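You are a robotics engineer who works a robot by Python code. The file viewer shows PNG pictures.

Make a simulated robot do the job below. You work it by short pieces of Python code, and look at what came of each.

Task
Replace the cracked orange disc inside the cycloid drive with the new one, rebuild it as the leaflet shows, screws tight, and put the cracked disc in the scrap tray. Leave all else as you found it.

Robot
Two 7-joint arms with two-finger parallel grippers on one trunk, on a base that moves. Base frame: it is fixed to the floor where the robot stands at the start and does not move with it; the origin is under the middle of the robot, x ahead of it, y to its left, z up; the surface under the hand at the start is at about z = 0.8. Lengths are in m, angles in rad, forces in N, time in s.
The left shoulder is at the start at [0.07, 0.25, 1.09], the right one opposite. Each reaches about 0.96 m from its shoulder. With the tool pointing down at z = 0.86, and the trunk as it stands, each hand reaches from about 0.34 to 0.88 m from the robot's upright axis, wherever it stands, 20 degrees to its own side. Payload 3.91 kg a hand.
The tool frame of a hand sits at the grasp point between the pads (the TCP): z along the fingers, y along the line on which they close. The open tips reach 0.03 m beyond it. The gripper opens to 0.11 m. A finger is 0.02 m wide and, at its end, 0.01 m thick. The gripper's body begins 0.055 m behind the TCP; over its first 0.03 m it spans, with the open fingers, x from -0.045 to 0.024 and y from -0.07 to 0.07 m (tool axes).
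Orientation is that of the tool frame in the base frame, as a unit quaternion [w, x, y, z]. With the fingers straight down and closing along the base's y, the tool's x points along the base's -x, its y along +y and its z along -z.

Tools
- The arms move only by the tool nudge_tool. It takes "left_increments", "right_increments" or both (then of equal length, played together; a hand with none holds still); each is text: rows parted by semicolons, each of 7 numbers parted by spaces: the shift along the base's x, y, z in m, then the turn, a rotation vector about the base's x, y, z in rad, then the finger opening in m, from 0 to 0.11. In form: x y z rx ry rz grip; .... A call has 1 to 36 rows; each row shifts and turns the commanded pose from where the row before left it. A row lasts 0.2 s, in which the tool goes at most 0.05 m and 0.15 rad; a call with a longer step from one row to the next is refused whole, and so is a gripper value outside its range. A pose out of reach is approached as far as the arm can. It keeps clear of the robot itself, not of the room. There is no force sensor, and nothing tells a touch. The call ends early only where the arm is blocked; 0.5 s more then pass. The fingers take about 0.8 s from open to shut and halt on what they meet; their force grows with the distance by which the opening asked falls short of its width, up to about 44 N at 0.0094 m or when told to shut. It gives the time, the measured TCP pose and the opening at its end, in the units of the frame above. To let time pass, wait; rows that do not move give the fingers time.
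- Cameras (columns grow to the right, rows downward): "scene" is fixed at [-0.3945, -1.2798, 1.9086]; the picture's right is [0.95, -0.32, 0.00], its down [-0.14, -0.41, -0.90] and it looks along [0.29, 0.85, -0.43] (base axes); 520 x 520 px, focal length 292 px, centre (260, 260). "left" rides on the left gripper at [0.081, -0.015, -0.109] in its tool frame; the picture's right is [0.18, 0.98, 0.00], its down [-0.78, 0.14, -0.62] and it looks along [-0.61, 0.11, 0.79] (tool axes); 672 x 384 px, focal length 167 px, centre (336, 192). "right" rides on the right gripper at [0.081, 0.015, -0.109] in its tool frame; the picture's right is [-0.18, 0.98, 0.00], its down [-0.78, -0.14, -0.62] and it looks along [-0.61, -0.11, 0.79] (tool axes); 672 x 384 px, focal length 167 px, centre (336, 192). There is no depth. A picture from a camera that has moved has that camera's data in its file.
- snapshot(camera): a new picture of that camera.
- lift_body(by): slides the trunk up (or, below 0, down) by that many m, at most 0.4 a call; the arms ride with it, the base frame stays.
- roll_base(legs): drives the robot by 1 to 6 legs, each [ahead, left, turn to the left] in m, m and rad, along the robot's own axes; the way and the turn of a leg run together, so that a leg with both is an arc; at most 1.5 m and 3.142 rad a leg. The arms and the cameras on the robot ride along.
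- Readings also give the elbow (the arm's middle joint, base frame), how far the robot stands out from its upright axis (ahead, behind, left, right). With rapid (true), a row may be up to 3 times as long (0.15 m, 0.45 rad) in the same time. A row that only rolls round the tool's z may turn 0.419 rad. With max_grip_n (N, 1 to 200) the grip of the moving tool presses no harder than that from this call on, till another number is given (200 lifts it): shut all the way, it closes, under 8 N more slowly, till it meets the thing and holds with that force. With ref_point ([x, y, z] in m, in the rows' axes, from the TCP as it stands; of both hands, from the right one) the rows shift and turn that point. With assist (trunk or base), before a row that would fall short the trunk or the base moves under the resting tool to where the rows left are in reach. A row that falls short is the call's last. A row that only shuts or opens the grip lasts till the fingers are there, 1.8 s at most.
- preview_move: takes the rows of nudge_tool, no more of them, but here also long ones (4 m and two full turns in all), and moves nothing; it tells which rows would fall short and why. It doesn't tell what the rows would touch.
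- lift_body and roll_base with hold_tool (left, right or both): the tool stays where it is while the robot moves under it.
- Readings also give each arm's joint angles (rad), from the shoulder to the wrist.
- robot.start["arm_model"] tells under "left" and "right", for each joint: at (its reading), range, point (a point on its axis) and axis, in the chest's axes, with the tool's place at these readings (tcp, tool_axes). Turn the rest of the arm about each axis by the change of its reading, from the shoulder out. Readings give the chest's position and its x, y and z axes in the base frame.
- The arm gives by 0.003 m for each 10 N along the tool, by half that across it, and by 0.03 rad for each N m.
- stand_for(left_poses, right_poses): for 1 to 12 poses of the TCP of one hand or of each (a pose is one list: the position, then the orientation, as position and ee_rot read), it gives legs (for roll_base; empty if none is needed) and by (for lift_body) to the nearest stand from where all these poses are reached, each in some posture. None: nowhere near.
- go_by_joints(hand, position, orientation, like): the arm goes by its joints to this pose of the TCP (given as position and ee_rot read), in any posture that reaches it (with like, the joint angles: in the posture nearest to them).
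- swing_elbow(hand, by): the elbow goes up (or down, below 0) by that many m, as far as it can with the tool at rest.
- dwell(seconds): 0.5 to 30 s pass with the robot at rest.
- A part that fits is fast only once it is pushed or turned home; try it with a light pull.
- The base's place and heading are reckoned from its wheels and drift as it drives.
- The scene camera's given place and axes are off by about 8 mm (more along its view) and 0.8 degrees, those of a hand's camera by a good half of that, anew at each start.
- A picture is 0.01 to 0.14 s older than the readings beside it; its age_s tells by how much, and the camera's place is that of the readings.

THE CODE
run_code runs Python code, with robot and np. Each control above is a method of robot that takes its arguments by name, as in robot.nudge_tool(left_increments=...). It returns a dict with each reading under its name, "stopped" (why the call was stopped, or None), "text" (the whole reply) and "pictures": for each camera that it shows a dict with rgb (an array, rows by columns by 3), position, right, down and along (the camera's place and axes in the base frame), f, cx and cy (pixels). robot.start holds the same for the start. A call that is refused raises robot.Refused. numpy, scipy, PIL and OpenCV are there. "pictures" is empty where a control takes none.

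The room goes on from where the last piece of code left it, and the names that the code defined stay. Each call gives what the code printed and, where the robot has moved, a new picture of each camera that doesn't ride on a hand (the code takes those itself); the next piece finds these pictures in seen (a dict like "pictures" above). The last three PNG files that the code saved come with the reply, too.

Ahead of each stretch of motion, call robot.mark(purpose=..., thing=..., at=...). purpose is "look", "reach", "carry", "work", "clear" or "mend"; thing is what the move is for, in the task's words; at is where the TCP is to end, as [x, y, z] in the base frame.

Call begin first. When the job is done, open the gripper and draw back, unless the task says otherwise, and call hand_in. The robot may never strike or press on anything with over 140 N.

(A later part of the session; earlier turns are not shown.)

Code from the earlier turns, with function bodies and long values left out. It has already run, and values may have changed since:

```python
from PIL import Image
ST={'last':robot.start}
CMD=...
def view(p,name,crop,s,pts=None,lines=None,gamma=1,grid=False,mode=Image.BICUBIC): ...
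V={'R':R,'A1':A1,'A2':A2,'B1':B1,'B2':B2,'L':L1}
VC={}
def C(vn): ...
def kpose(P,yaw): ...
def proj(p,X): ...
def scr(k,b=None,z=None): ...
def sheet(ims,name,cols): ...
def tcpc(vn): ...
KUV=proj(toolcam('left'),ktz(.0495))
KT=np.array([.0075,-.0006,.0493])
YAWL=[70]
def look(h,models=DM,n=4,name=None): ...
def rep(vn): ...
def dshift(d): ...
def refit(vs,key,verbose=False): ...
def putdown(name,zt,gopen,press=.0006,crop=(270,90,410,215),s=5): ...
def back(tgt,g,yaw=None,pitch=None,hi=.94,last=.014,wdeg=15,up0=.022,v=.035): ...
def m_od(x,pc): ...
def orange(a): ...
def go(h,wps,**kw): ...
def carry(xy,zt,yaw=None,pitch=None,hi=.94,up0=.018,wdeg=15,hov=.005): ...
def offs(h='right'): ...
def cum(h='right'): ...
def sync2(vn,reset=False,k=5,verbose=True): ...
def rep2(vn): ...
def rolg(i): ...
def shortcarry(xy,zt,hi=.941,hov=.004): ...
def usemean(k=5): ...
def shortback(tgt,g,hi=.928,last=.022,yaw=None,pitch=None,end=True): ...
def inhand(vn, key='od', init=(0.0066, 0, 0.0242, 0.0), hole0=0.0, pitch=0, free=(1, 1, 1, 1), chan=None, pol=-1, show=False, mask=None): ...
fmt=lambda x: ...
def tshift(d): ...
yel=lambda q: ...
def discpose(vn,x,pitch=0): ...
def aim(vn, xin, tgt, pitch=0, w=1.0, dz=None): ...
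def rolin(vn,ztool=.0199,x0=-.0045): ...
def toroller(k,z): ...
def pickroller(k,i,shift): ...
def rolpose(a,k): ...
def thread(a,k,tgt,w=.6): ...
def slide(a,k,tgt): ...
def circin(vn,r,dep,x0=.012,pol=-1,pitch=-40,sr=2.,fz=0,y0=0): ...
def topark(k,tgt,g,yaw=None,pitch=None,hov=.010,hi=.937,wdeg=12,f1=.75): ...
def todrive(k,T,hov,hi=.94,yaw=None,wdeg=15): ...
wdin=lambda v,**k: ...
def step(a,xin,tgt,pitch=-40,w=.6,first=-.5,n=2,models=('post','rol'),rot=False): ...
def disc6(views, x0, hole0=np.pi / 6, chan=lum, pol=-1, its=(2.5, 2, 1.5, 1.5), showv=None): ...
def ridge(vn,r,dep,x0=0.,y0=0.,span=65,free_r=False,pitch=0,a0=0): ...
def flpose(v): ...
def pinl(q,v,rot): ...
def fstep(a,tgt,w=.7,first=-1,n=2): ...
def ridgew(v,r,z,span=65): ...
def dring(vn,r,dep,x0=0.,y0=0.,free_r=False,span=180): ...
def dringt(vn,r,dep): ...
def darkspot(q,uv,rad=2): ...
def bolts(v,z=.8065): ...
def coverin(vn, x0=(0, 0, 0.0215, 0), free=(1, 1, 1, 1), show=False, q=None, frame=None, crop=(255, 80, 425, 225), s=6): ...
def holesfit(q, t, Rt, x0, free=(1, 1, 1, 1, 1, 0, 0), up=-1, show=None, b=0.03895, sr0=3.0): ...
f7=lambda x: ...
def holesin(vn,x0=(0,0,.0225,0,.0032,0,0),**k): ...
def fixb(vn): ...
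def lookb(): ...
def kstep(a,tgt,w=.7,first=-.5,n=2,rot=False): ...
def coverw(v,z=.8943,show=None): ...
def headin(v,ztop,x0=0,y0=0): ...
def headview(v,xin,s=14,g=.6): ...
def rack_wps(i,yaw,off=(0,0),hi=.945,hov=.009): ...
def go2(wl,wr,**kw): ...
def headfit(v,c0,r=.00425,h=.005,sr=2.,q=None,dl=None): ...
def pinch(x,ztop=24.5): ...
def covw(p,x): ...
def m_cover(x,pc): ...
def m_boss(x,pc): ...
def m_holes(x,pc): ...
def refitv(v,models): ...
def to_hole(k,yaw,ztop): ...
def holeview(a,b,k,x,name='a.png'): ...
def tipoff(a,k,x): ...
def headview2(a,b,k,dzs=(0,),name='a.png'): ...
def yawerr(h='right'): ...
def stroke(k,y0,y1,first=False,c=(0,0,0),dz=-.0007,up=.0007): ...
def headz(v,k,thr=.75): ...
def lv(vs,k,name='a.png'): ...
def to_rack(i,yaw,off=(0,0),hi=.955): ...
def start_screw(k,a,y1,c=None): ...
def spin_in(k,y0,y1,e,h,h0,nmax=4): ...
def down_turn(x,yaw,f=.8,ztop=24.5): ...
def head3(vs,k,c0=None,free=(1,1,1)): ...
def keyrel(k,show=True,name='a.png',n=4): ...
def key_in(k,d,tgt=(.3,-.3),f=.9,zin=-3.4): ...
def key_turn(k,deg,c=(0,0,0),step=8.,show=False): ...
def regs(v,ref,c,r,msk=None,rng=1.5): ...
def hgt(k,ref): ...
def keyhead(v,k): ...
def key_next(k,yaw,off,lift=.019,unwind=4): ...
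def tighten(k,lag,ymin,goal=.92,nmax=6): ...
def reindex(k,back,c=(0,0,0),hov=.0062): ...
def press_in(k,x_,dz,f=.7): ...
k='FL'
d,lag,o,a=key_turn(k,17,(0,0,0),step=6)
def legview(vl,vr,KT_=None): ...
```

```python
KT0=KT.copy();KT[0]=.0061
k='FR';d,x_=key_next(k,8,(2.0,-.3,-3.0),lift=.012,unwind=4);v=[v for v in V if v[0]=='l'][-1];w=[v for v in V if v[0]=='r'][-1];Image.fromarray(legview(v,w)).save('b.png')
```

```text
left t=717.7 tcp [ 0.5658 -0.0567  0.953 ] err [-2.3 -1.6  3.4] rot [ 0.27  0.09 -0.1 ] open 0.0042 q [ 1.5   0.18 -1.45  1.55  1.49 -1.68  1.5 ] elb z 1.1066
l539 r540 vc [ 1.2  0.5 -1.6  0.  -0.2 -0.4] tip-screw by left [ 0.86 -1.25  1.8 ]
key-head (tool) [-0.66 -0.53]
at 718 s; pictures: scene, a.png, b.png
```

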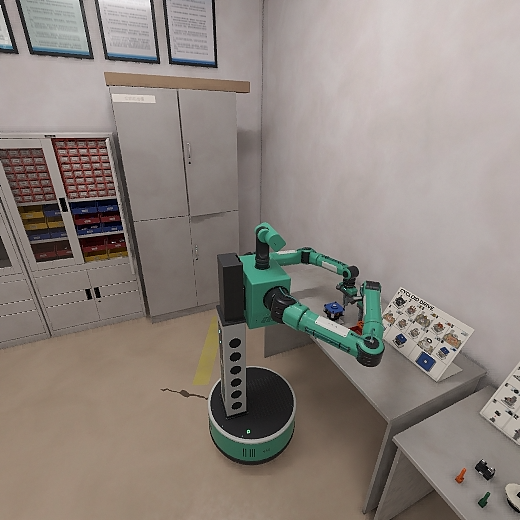

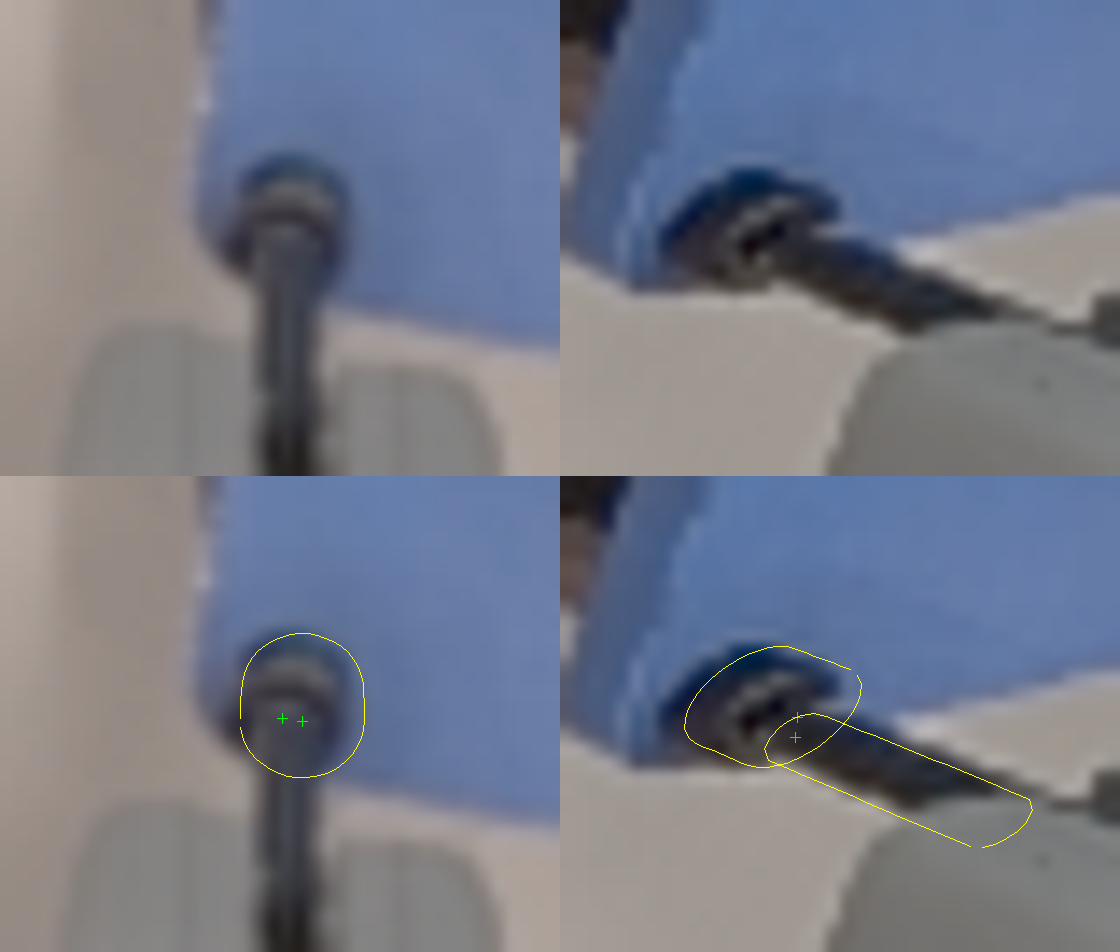

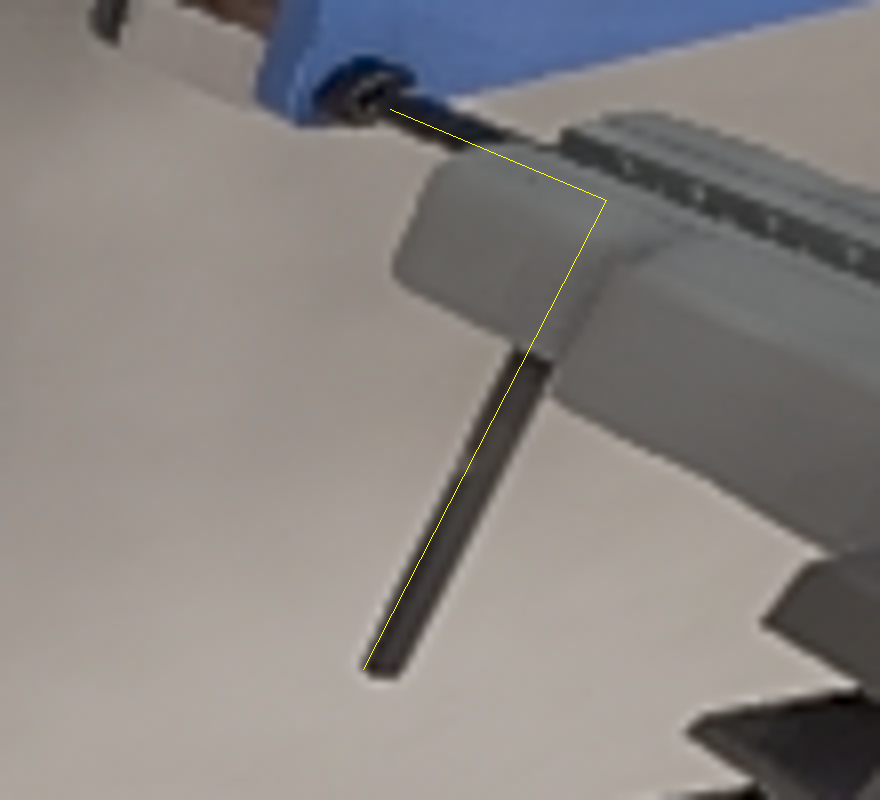

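```python
def home(k,first=-12,nmax=6):
    robot.mark(purpose='work',thing='cover screw (tighten with hex key)',at=list(kpose(scr(k)-[0,0,.003],YAWL[0]-20)['p']))
    os_=[]
    for i in range(nmax):
        d,lag,o,a=key_turn(k,first if i==0 else -7,(0,0,0),step=7.1);os_.append(o)
        if o>=.0054 or d[2]>0: break
    return o,lag
d=press_in(k,x_,-6.4)
if d[2]<-.0015: print(home(k));keyrel(k,name='b.png')
```

```text
left t=718.6 tcp [ 0.5652 -0.0549  0.9465] err [-2.6 -0.   3.3] rot [ 0.24 -0.04 -0.01] open 0.0042 q [ 1.5   0.18 -1.46  1.55  1.5  -1.67  1.5 ] elb z 1.1068
l541 r542 vc [ 1.6 -1.2 -0.  -0.1 -0.3 -0.5] tip-screw by left [ 0.76 -1.15 -3.15]
key-head (tool) [-0.6 -0.5] lag [0.23 0.02 0.02]
l543 t 719.4 yaw -4 tip [ 0.9 -1.5 -3. ] zerr 3.7 lag [-0.22  0.24  1.02] [-0.12  0.21  1.08] open 0.0042 q7 1.311
l544 t 720.0 yaw -11 tip [ 0.8 -1.5 -2.9] zerr 3.8 lag [-0.21  0.25  1.13] [-0.26  0.24  0.96] open 0.0043 q7 1.189
l545 t 720.5 yaw -18 tip [ 0.8 -1.5 -2.8] zerr 3.0 lag [0.15 0.21 0.98] [0.09 0.19 1.02] open 0.0043 q7 1.066
l546 t 721.1 yaw -25 tip [ 0.8 -1.7 -2.7] zerr 2.9 lag [-0.29  0.3   1.35] [-0.24  0.23  1.29] open 0.0046 q7 0.949
l547 t 721.6 yaw -32 tip [ 0.8 -1.5 -2.9] zerr 3.2 lag [0.13 0.44 1.51] [0.07 0.43 1.45] open 0.0049 q7 0.831
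l548 t 722.2 yaw -39 tip [ 0.9 -1.5 -2.9] zerr 3.2 lag [-0.03  0.25  1.7 ] [-0.02  0.23  1.68] open 0.0049 q7 0.716
(0.0049, np.float64(1.6786552182510042))
l549 r550 vc [ 1.8 -1.3  0.7 -0.3 -0.3 -0.5] tip-screw by left [ 0.86 -1.51 -2.93]
at 722 s; pictures: scene, a.png, b.png
```

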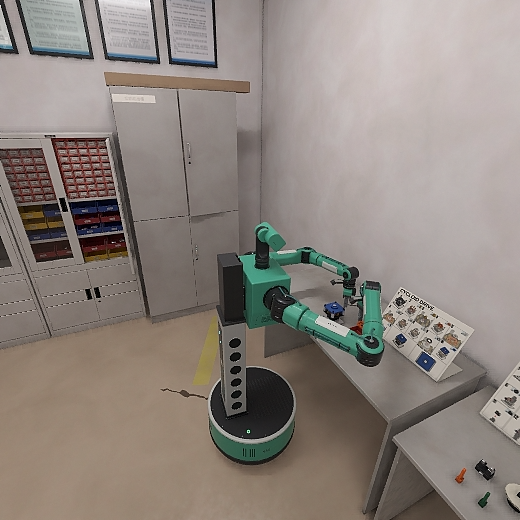

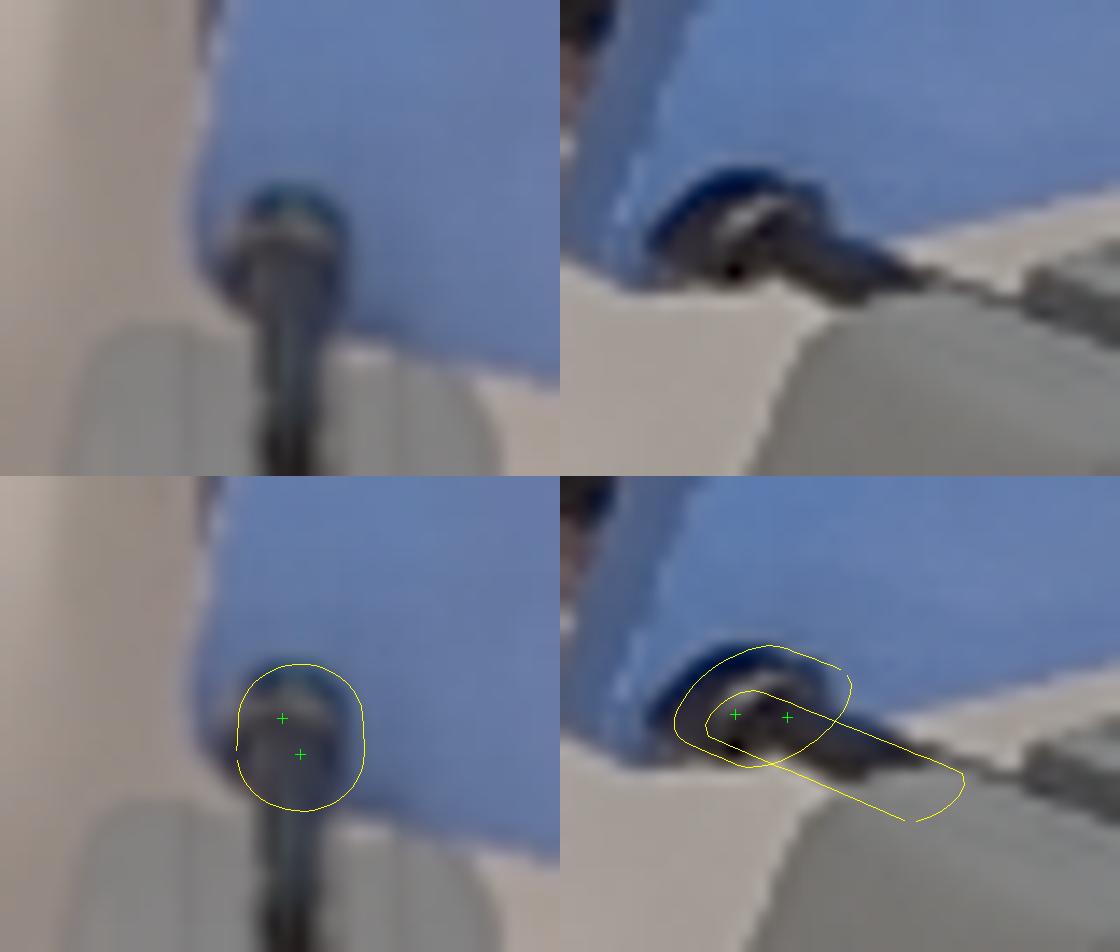

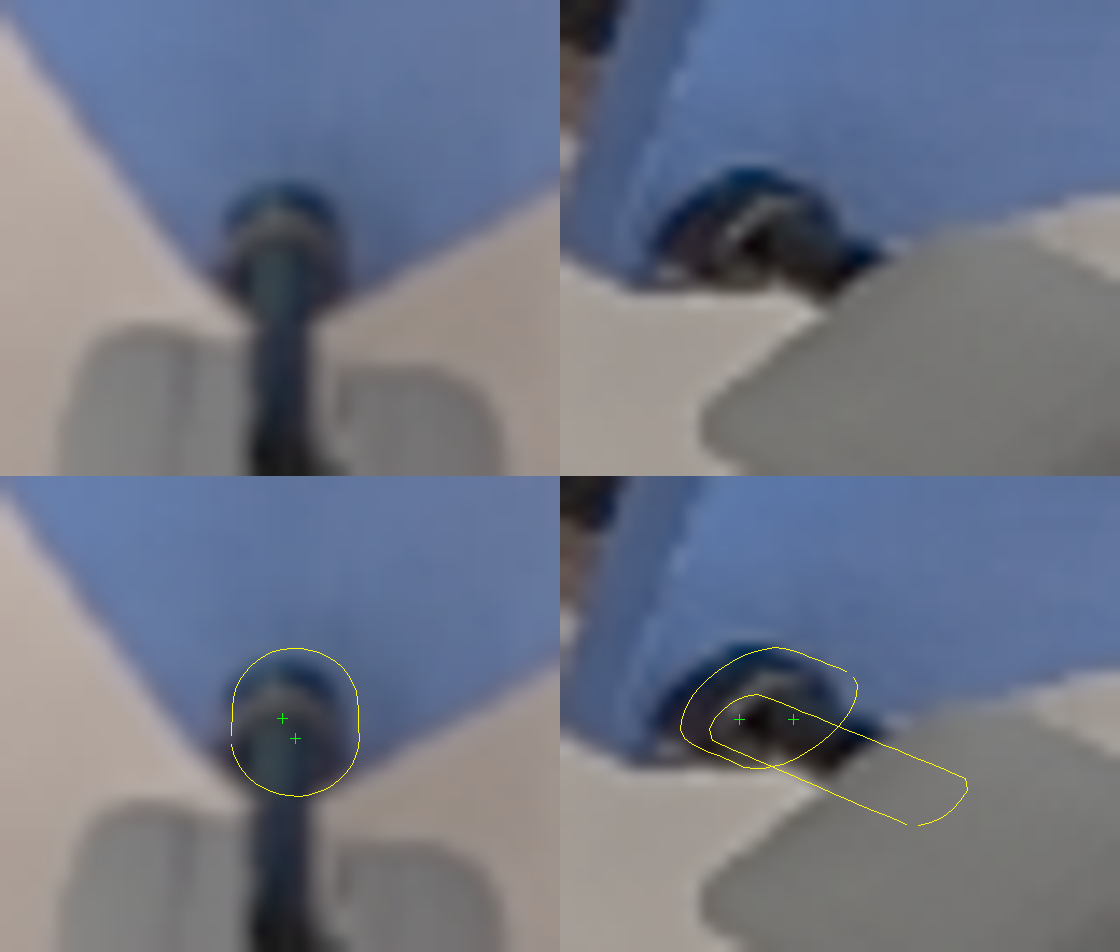

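```python
k='NR';d,x_=key_next(k,-23,(1.8,-.3,-3.0),lift=.012,unwind=8)
if np.abs(x_-[-.4,-.35]).max()<1.3: d=press_in(k,x_+[.15,.15],-6.4)
```

```text
left t=724.3 tcp [ 0.4887 -0.0675  0.9513] err [-1.6 -1.3  1.7] rot [ 0.26 -0.02  0.08] open 0.0042 q [ 1.52  0.18 -1.48  1.76  1.53 -1.67  1.18] elb z 1.1092
l551 r552 vc [ 0.9 -0.8  0.4 -0.1 -0.2 -0.2] tip-screw by left [ 1.2  -2.2   2.07]
key-head (tool) [-0.87 -0.55]
left t=725.2 tcp [ 0.4879 -0.0677  0.9449] err [-2.1 -1.7  1.7] rot [0.25 0.01 0.1 ] open 0.0042 q [ 1.51  0.18 -1.48  1.76  1.52 -1.66  1.18] elb z 1.109
l553 r554 vc [ 1.6 -0.5  1.4  0.  -0.5 -0.2] tip-screw by left [ 1.09 -2.1  -3.26]
key-head (tool) [-0.74 -0.53] lag [0.02 0.11 0.16]
at 725 s; pictures: scene, a.png
```

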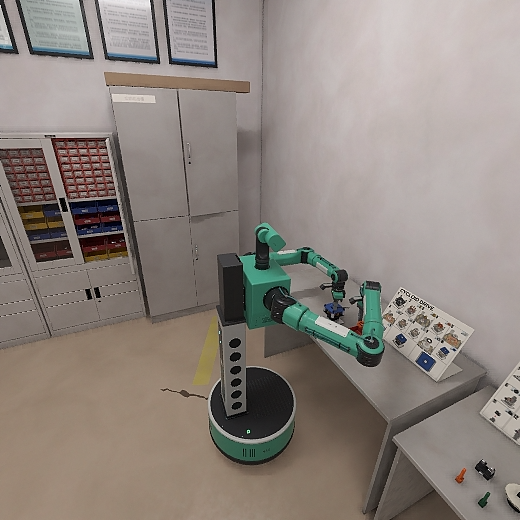

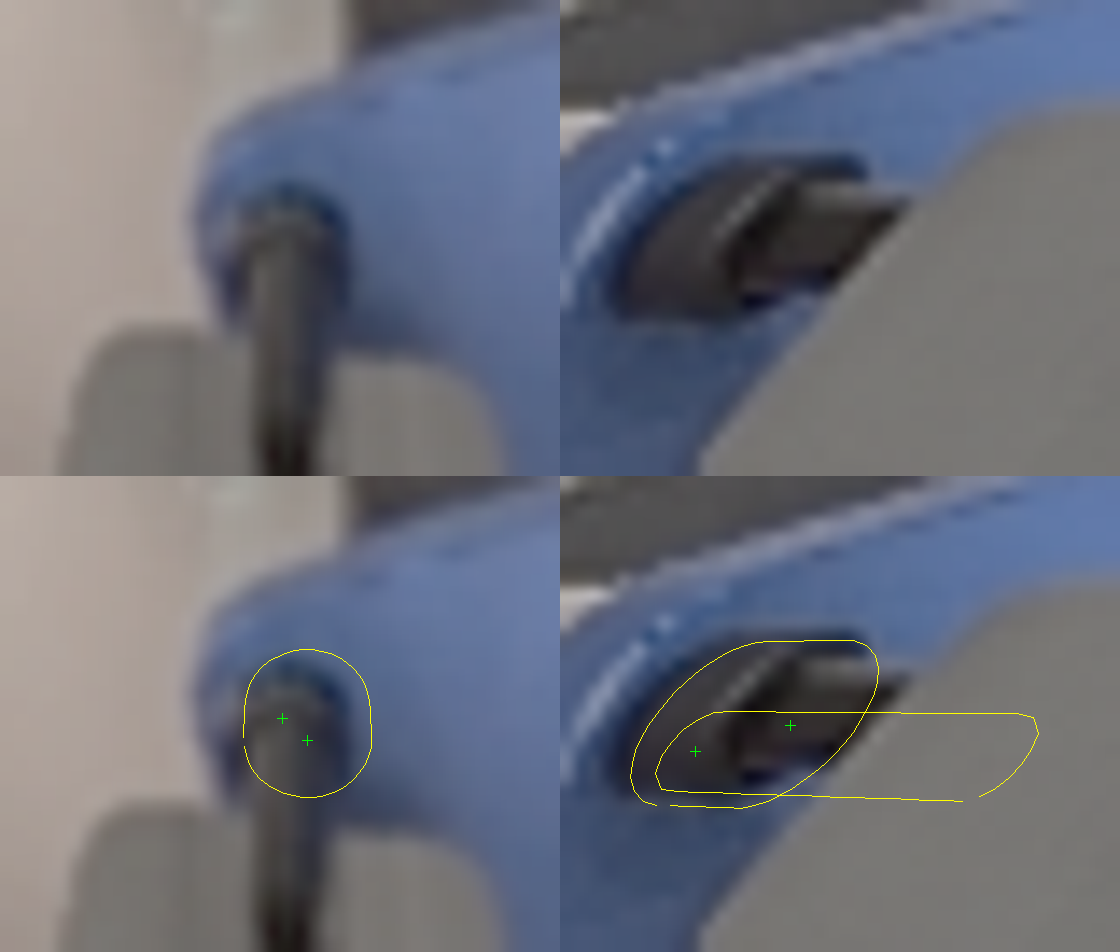

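```python
def home(k,first=-15,nmax=8):
    robot.mark(purpose='work',thing='cover screw (tighten with hex key)',at=list(kpose(scr(k)-[0,0,.003],YAWL[0]-20)['p']))
    for i in range(nmax):
        d,lag,o,a=key_turn(k,first if i==0 else -10,(0,0,0),step=7.6);lag=.5*(lag+yawerr('left')[2])
        if o>=.0054 or d[2]>0 or lag>1.45: break
    return o,lag
print(home(k));keyrel(k);
```

```text
l555 t 726.0 yaw -38 tip [ 0.3 -2.2 -2.4] zerr 3.2 lag [0.11 0.33 0.91] [-0.07  0.28  0.92] open 0.0043 q7 0.93
l556 t 726.7 yaw -48 tip [ 0.1 -2.2 -2.4] zerr 3.0 lag [0.04 0.36 0.71] [-0.03  0.28  0.55] open 0.0044 q7 0.752
l557 t 727.6 yaw -58 tip [ 0.  -2.3 -2.2] zerr 2.6 lag [-0.03  0.41  0.36] [-0.07  0.28  0.4 ] open 0.0044 q7 0.576
l558 t 728.5 yaw -68 tip [ 0.5 -2.  -2.6] zerr 3.0 lag [ 0.25 -0.03  0.59] [ 0.23 -0.16  0.53] open 0.0045 q7 0.414
l559 t 729.2 yaw -78 tip [ 0.6 -2.  -2.7] zerr 4.7 lag [-0.06 -0.25  0.34] [-0.   -0.15  0.36] open 0.0045 q7 0.237
l560 t 729.9 yaw -88 tip [ 1.2 -1.4 -2.7] zerr 4.8 lag [0.24 0.09 0.59] [0.12 0.14 0.46] open 0.0061 q7 0.066
(0.0061, np.float64(0.5240498663293724))
l561 r562 vc [ 1.1 -0.2  1.9 -0.1 -0.3 -0.3] tip-screw by left [ 1.17 -1.38 -2.66]
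at 730 s; pictures: scene, a.png
```

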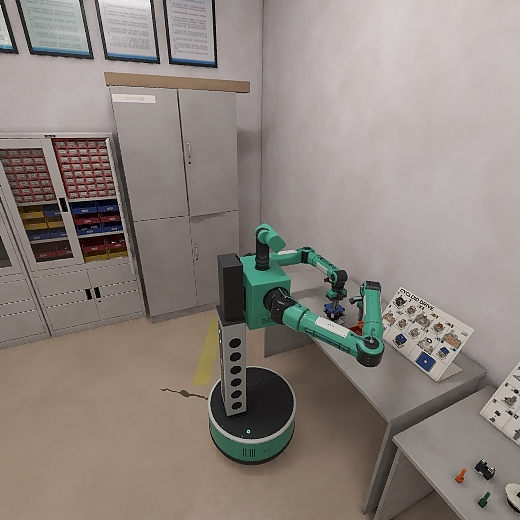

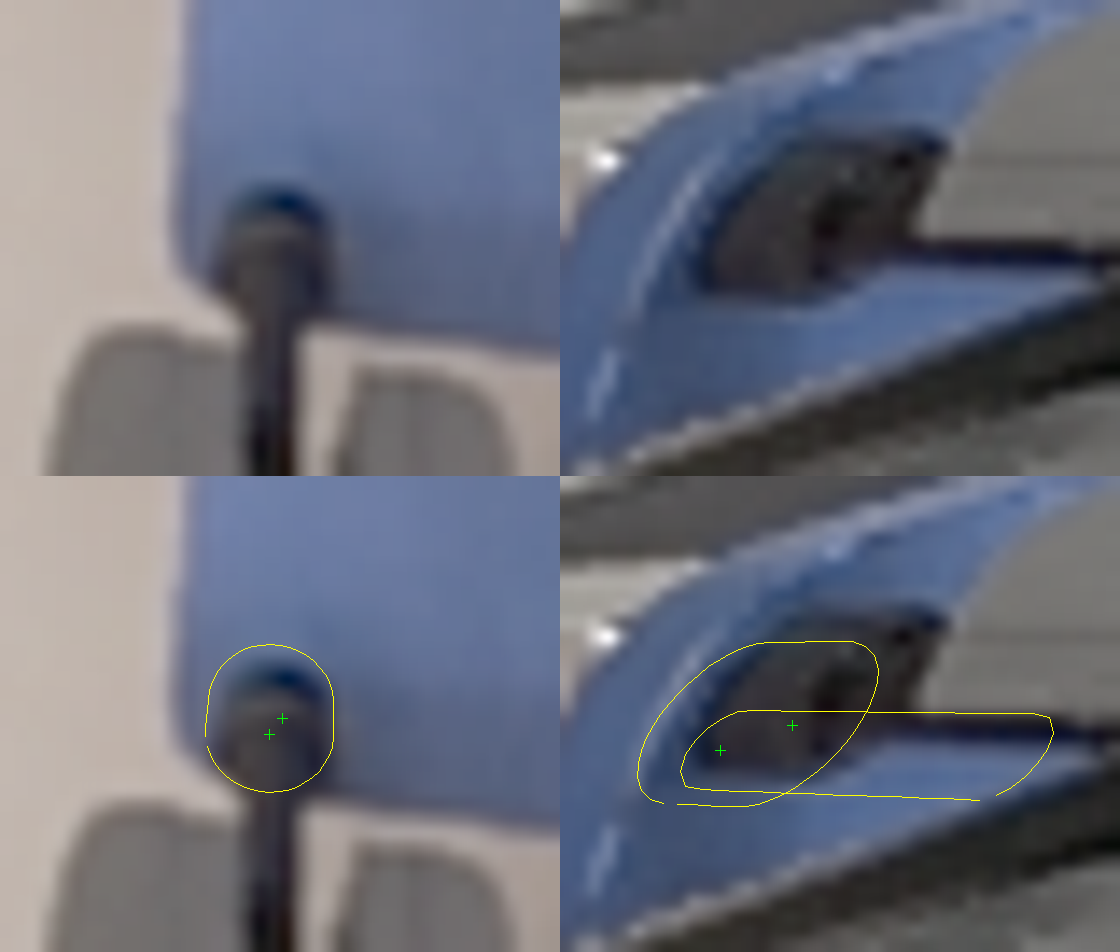

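```python
for v in('r552','r554','r562','l553','l555','l557','l559','l560','l561'):
    r=V[v]['read'];print(v,r['t'],'R',r['right_position'],np.round(r['right_ee_rot'],4),'L',r['left_position'],'chest',r['chest position'],np.round(r['chest axes'][0],4),r['robot x, y, heading'],np.round(VC.get(v,np.zeros(6))*1e3,1))
r_=look('right',(),n=4);l_=look('left',(),n=4)
sheet([np.clip(V[v]['rgb'],0,255).astype('uint8') for v in('r554',r_,'l553',l_)],'a.png',2)
sheet([np.array(view(V[v],None,(440,10,672,170),4,gamma=.8)) for v in('r554','r562',r_)],'b.png',2)
```

```text
r552 724.3 R [0.5209, -0.289, 0.9878] [-0.001  0.001  1.     0.   ] L [0.4885, -0.0676, 0.952] chest [0.0041, -0.0011, 1.1307] [ 1.     0.    -0.004] [0.0003, 0.0016, -0.001] [-0.1 -0.2  0.6 -0.2 -0.2 -0.1]
r554 725.2 R [0.5206, -0.2892, 0.9879] [-0.001  0.001  1.     0.   ] L [0.4886, -0.0667, 0.9469] chest [0.0038, -0.0013, 1.1307] [ 1.     -0.0001 -0.0038] [0.0003, 0.0016, -0.001] [-0.  -0.2  0.7 -0.2 -0.3 -0.1]
r562 729.9 R [0.5211, -0.2894, 0.9894] [-0.001  0.001  1.     0.   ] L [0.4838, -0.0714, 0.948] chest [0.005, -0.0002, 1.1247] [ 1.      0.0002 -0.0045] [0.0003, 0.0016, -0.001] [-1.2  0.1  0.1  0.   0.2  0.4]
l553 725.2 R [0.5206, -0.2892, 0.9879] [-0.001  0.001  1.     0.   ] L [0.4886, -0.0667, 0.9469] chest [0.0038, -0.0013, 1.1307] [ 1.     -0.0001 -0.0038] [0.0003, 0.0016, -0.001] [ 1.6 -0.5  1.4  0.  -0.5 -0.2]
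l555 726.0 R [0.5208, -0.2888, 0.9877] [-0.001  0.001  1.     0.   ] L [0.4873, -0.0681, 0.9464] chest [0.004, -0.0011, 1.1306] [ 1.      0.0001 -0.0039] [0.0003, 0.0016, -0.001] [ 0.8 -1.3  0.8 -0.2 -0.3 -0.2]
l557 727.6 R [0.5207, -0.2892, 0.9878] [-0.001  0.001  1.     0.   ] L [0.4854, -0.0685, 0.9458] chest [0.0039, -0.0012, 1.1307] [ 1.     -0.0001 -0.0038] [0.0003, 0.0016, -0.001] [ 0.8 -1.2  1.6 -0.1 -0.3 -0.4]
l559 729.2 R [0.5208, -0.2898, 0.9895] [-0.001  0.001  1.     0.   ] L [0.484, -0.0714, 0.9479] chest [0.0043, -0.0005, 1.124] [ 1.      0.     -0.0042] [0.0003, 0.0016, -0.001] [ 0.6 -1.2  0.8 -0.1 -0.2 -0.3]
l560 729.9 R [0.5211, -0.2894, 0.9894] [-0.001  0.001  1.     0.   ] L [0.4838, -0.0714, 0.948] chest [0.005, -0.0002, 1.1247] [ 1.      0.0002 -0.0045] [0.0003, 0.0016, -0.001] [ 1.1 -0.2  1.9 -0.1 -0.3 -0.3]
l561 729.9 R [0.5211, -0.2894, 0.9894] [-0.001  0.001  1.     0.   ] L [0.4838, -0.0714, 0.948] chest [0.005, -0.0002, 1.1247] [ 1.      0.0002 -0.0045] [0.0003, 0.0016, -0.001] [ 1.1 -0.2  1.9 -0.1 -0.3 -0.3]
at 730 s; pictures: a.png, b.png
```

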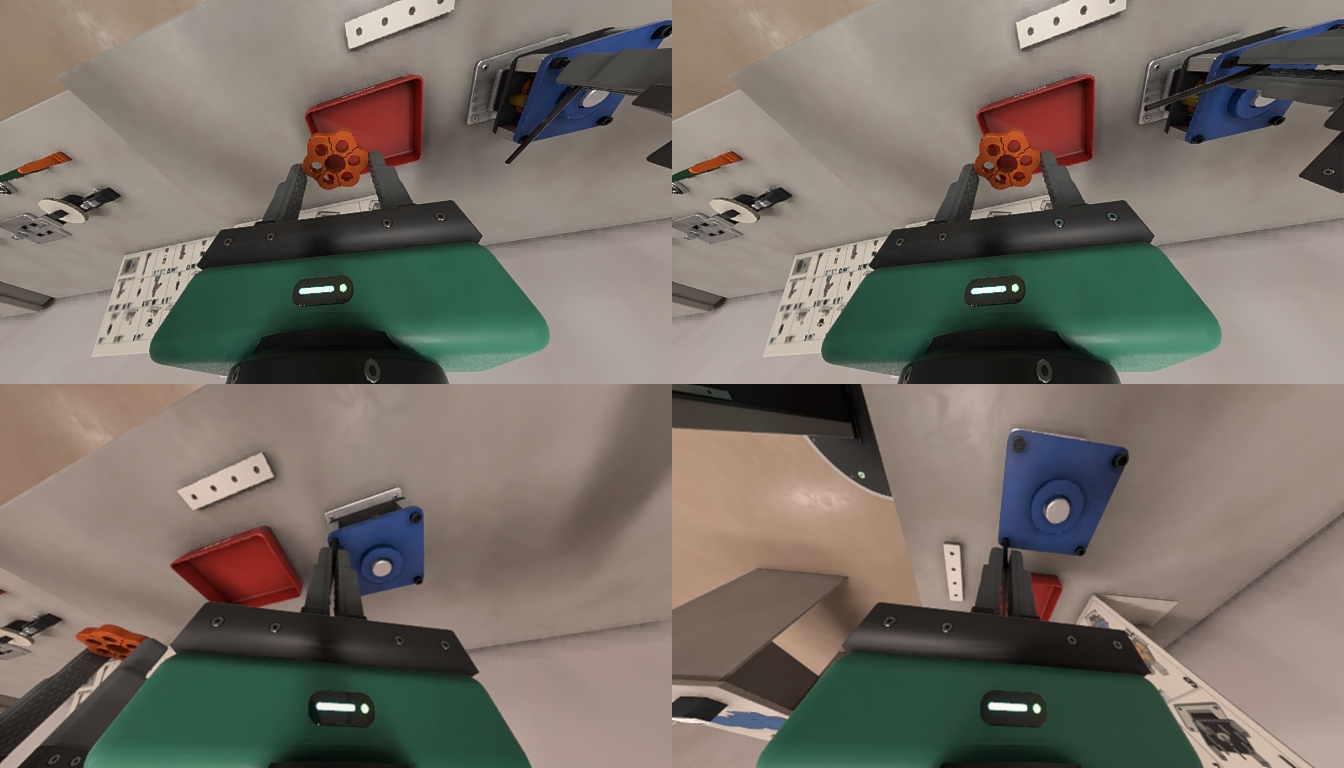

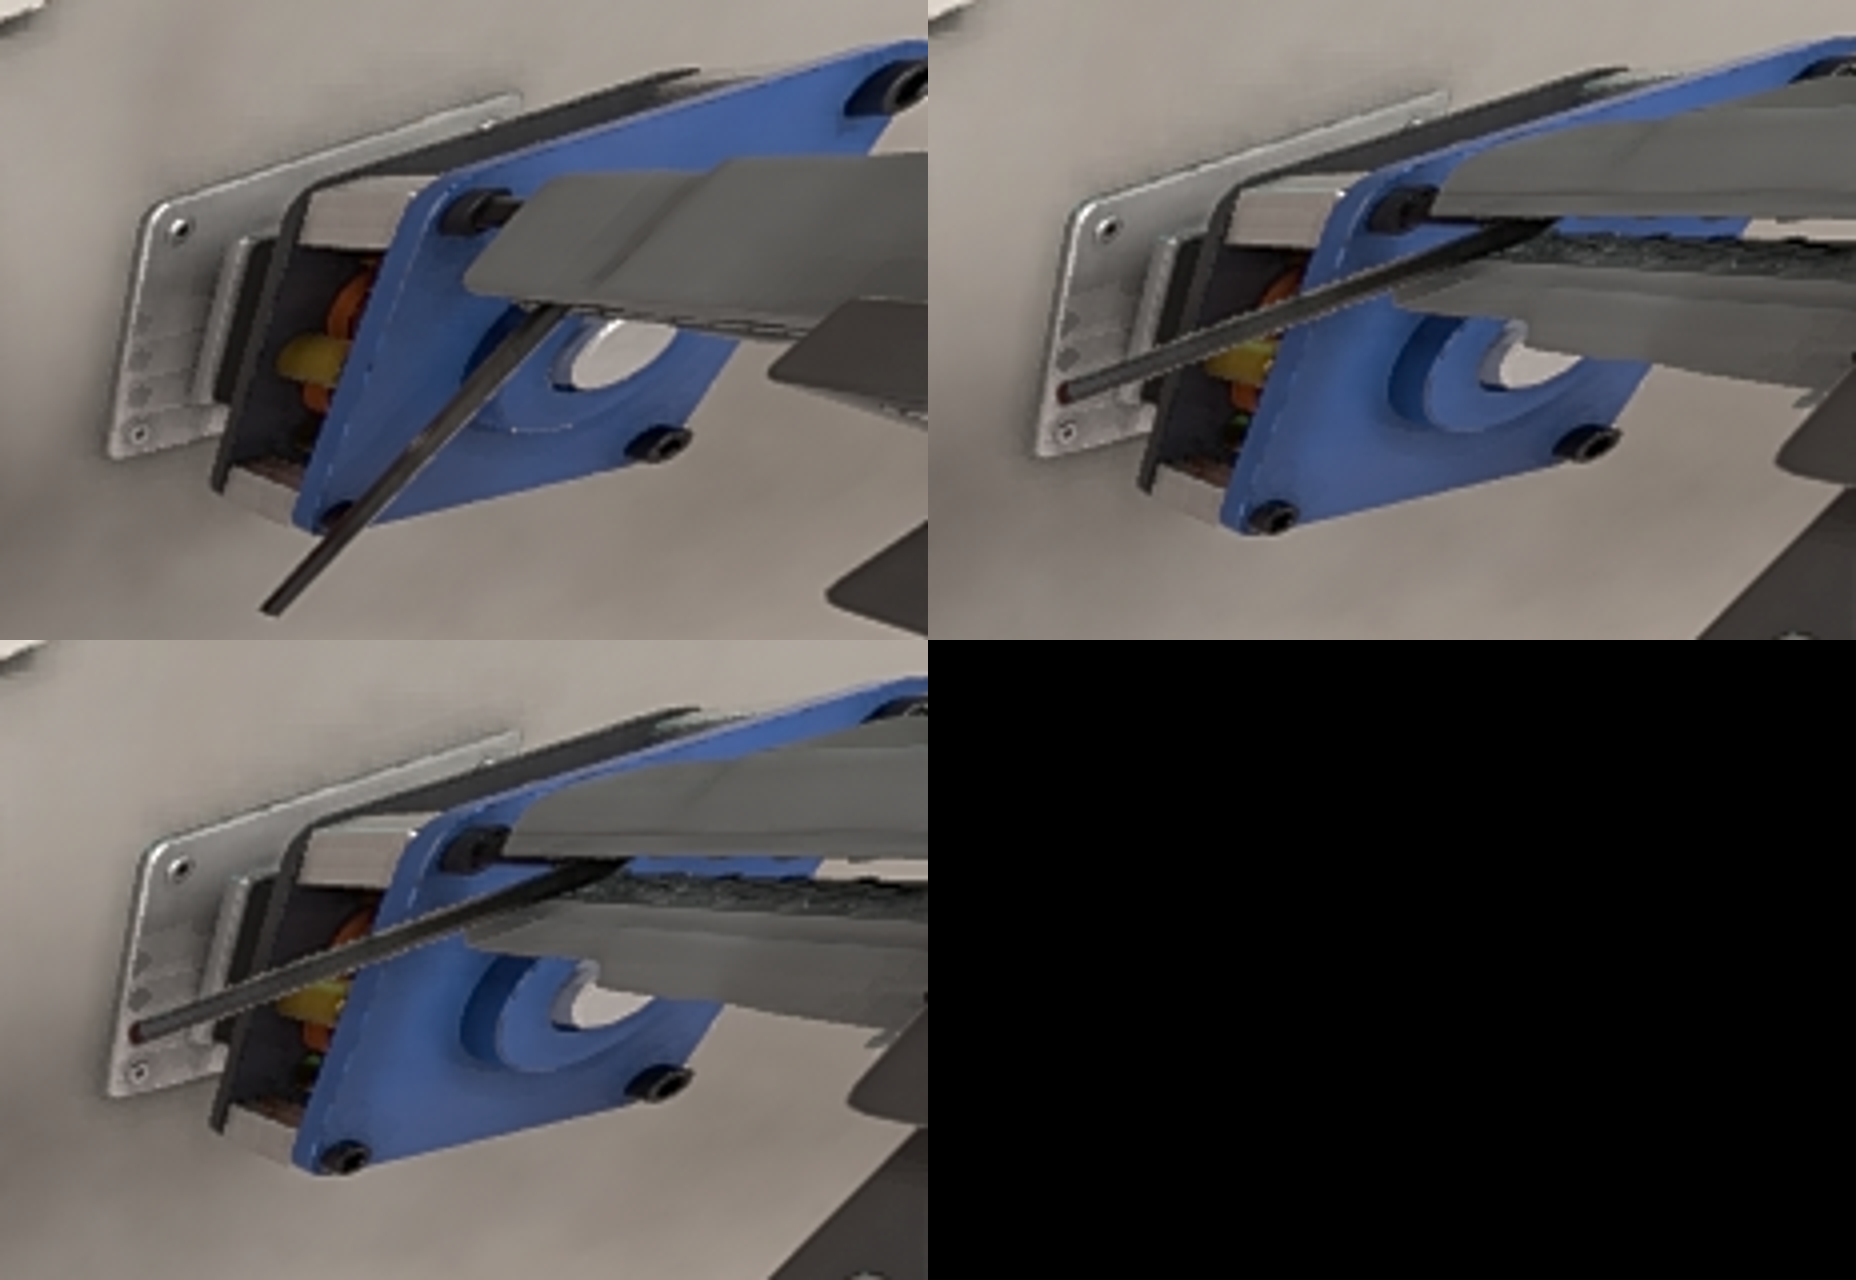

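```python
for v in('l533','l548','l555','l557','l559','l560'):
    r=V[v]['read'];print(v,r['left_opening'],r['left_position'],np.round(r['left_joint angles'],3))
print(CMD['left']['p'],ST['left'][0])
VC['r562']=VC['r554'].copy()
def legview(vl,vr,angs=(0,.1,-.1)):
    t,Rt=tcpc(vl);q=C(vr);Pk=lambda a:proj(q,t+Rt.apply(np.array([[KT[0],KT[1],.0168],[KT[0]-.092*np.cos(a),KT[1]+.092*np.sin(a),.0155]])))
    u=proj(q,t+Rt.apply([-.03,0,.02])).astype(int)
    return np.array(view(q,None,(u[0]-100,u[1]-50,u[0]+80,u[1]+50),5,gamma=.7,lines=[Pk(a) for a in angs]))
sheet([legview('l553','r554'),legview('l561','r562'),legview('l549','r550'),legview('l534','r535')],'a.png',2)
sheet([np.array(view(V[v],None,(312,140,360,225),7,gamma=.6)) for v in('l553','l555','l557','l559','l560','l548')],'b.png',6)
```

```text
l533 0.009 [0.5575, 0.0229, 0.9463] [ 1.477  0.374 -1.443  1.716  1.494 -1.669  1.36 ]
l548 0.0049 [0.565, -0.0594, 0.9464] [ 1.504  0.169 -1.471  1.543  1.503 -1.656  0.716]
l555 0.0043 [0.4873, -0.0681, 0.9464] [ 1.506  0.18  -1.477  1.763  1.525 -1.662  0.93 ]
l557 0.0044 [0.4854, -0.0685, 0.9458] [ 1.504  0.178 -1.477  1.765  1.525 -1.662  0.576]
l559 0.0045 [0.484, -0.0714, 0.9479] [ 1.527  0.176 -1.487  1.772  1.538 -1.651  0.237]
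l560 0.0061 [0.4838, -0.0714, 0.948] [ 1.525  0.173 -1.487  1.77   1.539 -1.656  0.066]
[ 0.485  -0.0702  0.9432] [ 0.4837 -0.0714  0.945 ]
at 730 s; pictures: a.png
```

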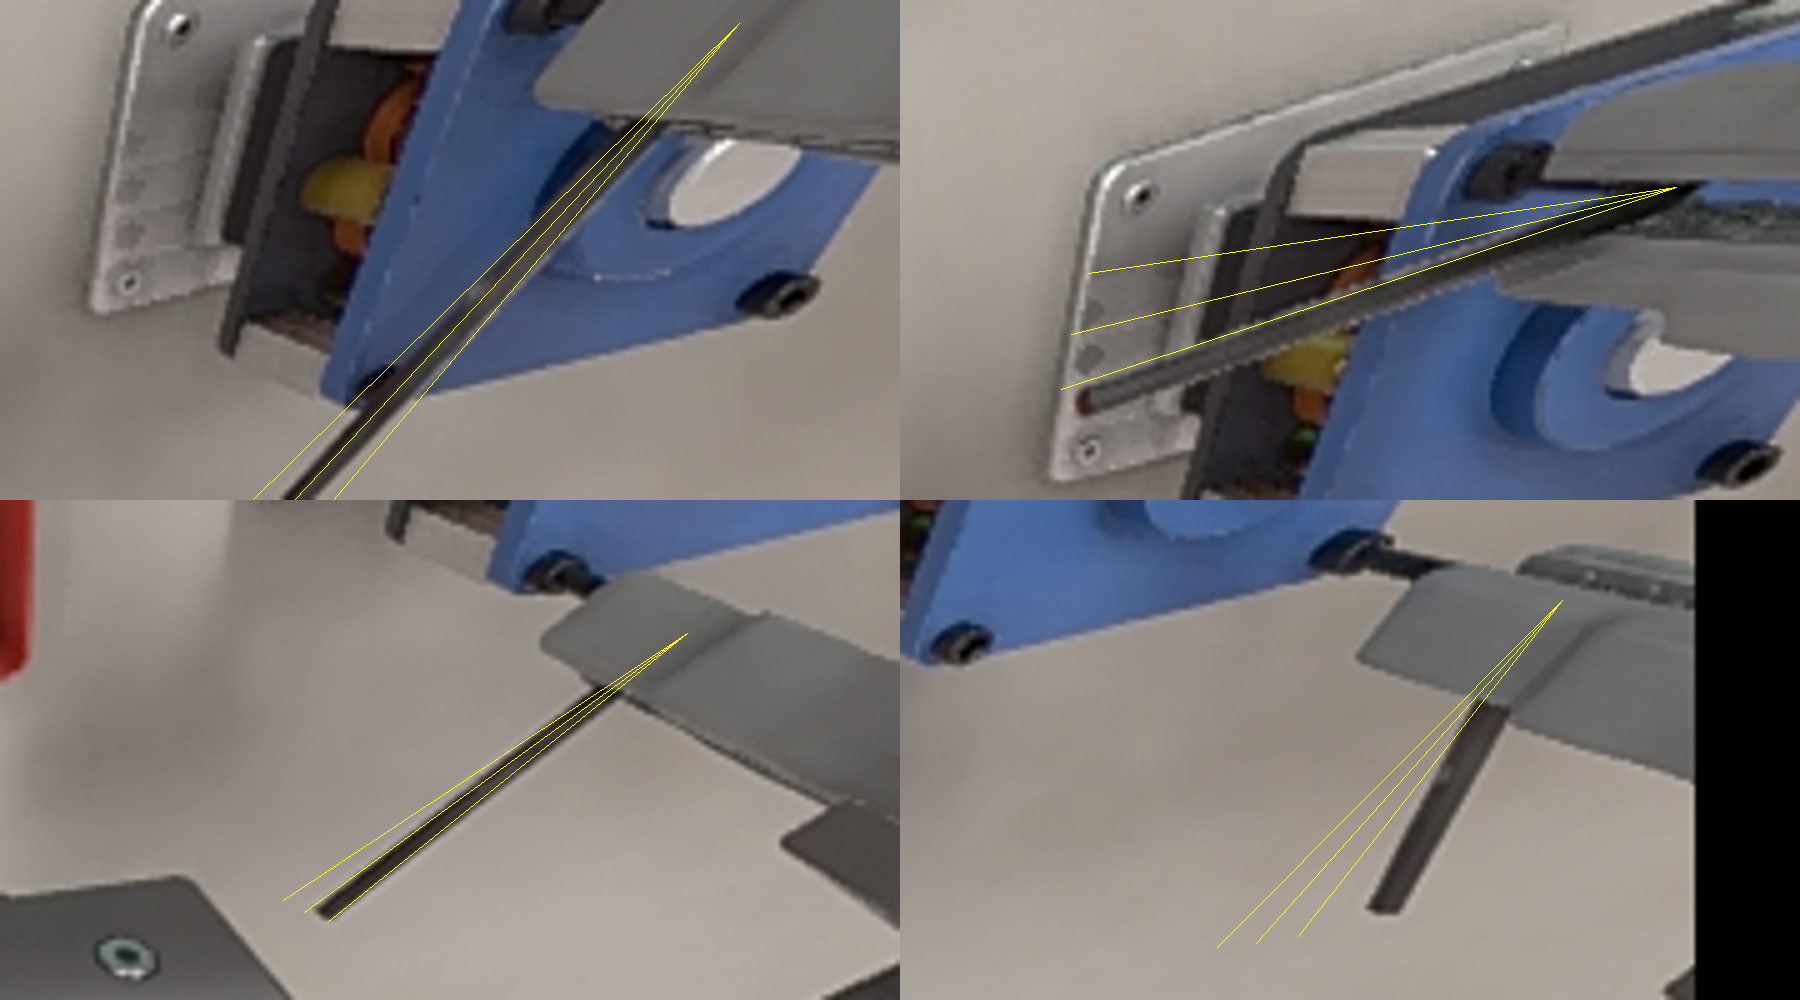

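```python
k='NL';d,x_=key_next(k,-81,(1.6,-.1,-3.0),lift=.012,unwind=10)
```

```text
left t=732.2 tcp [0.4761 0.0073 0.9502] err [-1.9 -0.1  0.6] rot [ 0.04 -0.05 -0.22] open 0.0041 q [ 1.53  0.37 -1.47  1.94  1.57 -1.66  0.15] elb z 1.1114
l565 r566 vc [ 0.7 -1.2  1.5 -0.4 -0.3 -0. ] tip-screw by left [ 0.57 -1.42  2.08]
key-head (tool) [-0.8  -0.55]
at 732 s; pictures: scene, a.png
```

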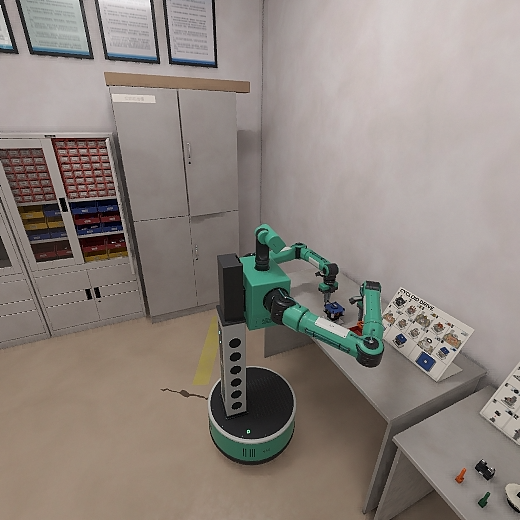

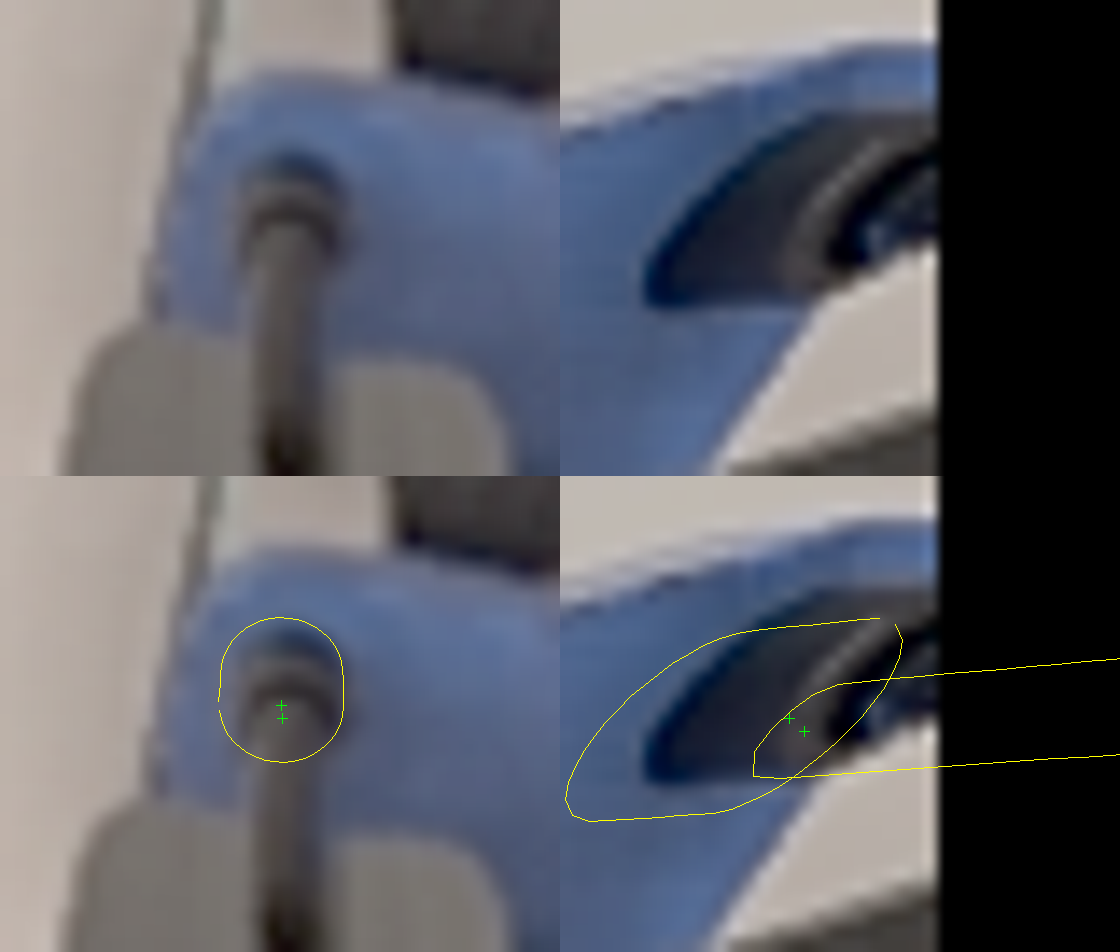

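```python
def home(k,first=-13,nmax=8):
    robot.mark(purpose='work',thing='cover screw (tighten with hex key)',at=list(kpose(scr(k)-[0,0,.003],YAWL[0]-20)['p']))
    for i in range(nmax):
        d,lag,o,a=key_turn(k,first if i==0 else -9,(0,0,0),step=7.6)
        if o>=.0056 or d[2]>0: break
    return o,lag
d=press_in(k,x_+[.2,.2],-6.4)
if d[2]<-.0015: print(home(k));keyrel(k,name='b.png')
```

```text
left t=733.3 tcp [0.4762 0.0072 0.9462] err [-1.7 -0.4  3. ] rot [ 0.26  0.01 -0.09] open 0.0041 q [ 1.53  0.37 -1.48  1.94  1.56 -1.66  0.15] elb z 1.1075
l567 r568 vc [ 0.2 -1.   0.6 -0.2 -0.1 -0. ] tip-screw by left [ 0.12 -1.14 -2.7 ]
key-head (tool) [ 0.17 -0.57] lag [0.24 0.1  0.01]
l569 t 734.0 yaw -94 tip [ 0.7 -2.  -3.1] zerr 2.7 lag [0.09 0.24 1.73] [-0.03  0.35  1.77] open 0.0049 q7 -0.047
l570 t 734.7 yaw -103 tip [ 0.8 -1.5 -3.1] zerr 4.3 lag [0.09 0.07 1.64] [-0.03  0.26  1.65] open 0.0053 q7 -0.201
l571 t 735.5 yaw -112 tip [ 1.2 -1.4 -3.1] zerr 4.3 lag [0.03 0.16 1.32] [0.03 0.27 1.33] open 0.006 q7 -0.36
(0.006, np.float64(1.3348000103723983))
l572 r573 vc [ 0.5 -1.7  0.4 -0.1 -0.1  0.1] tip-screw by left [ 1.18 -1.38 -3.11]
at 735 s; pictures: scene, a.png, b.png
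```

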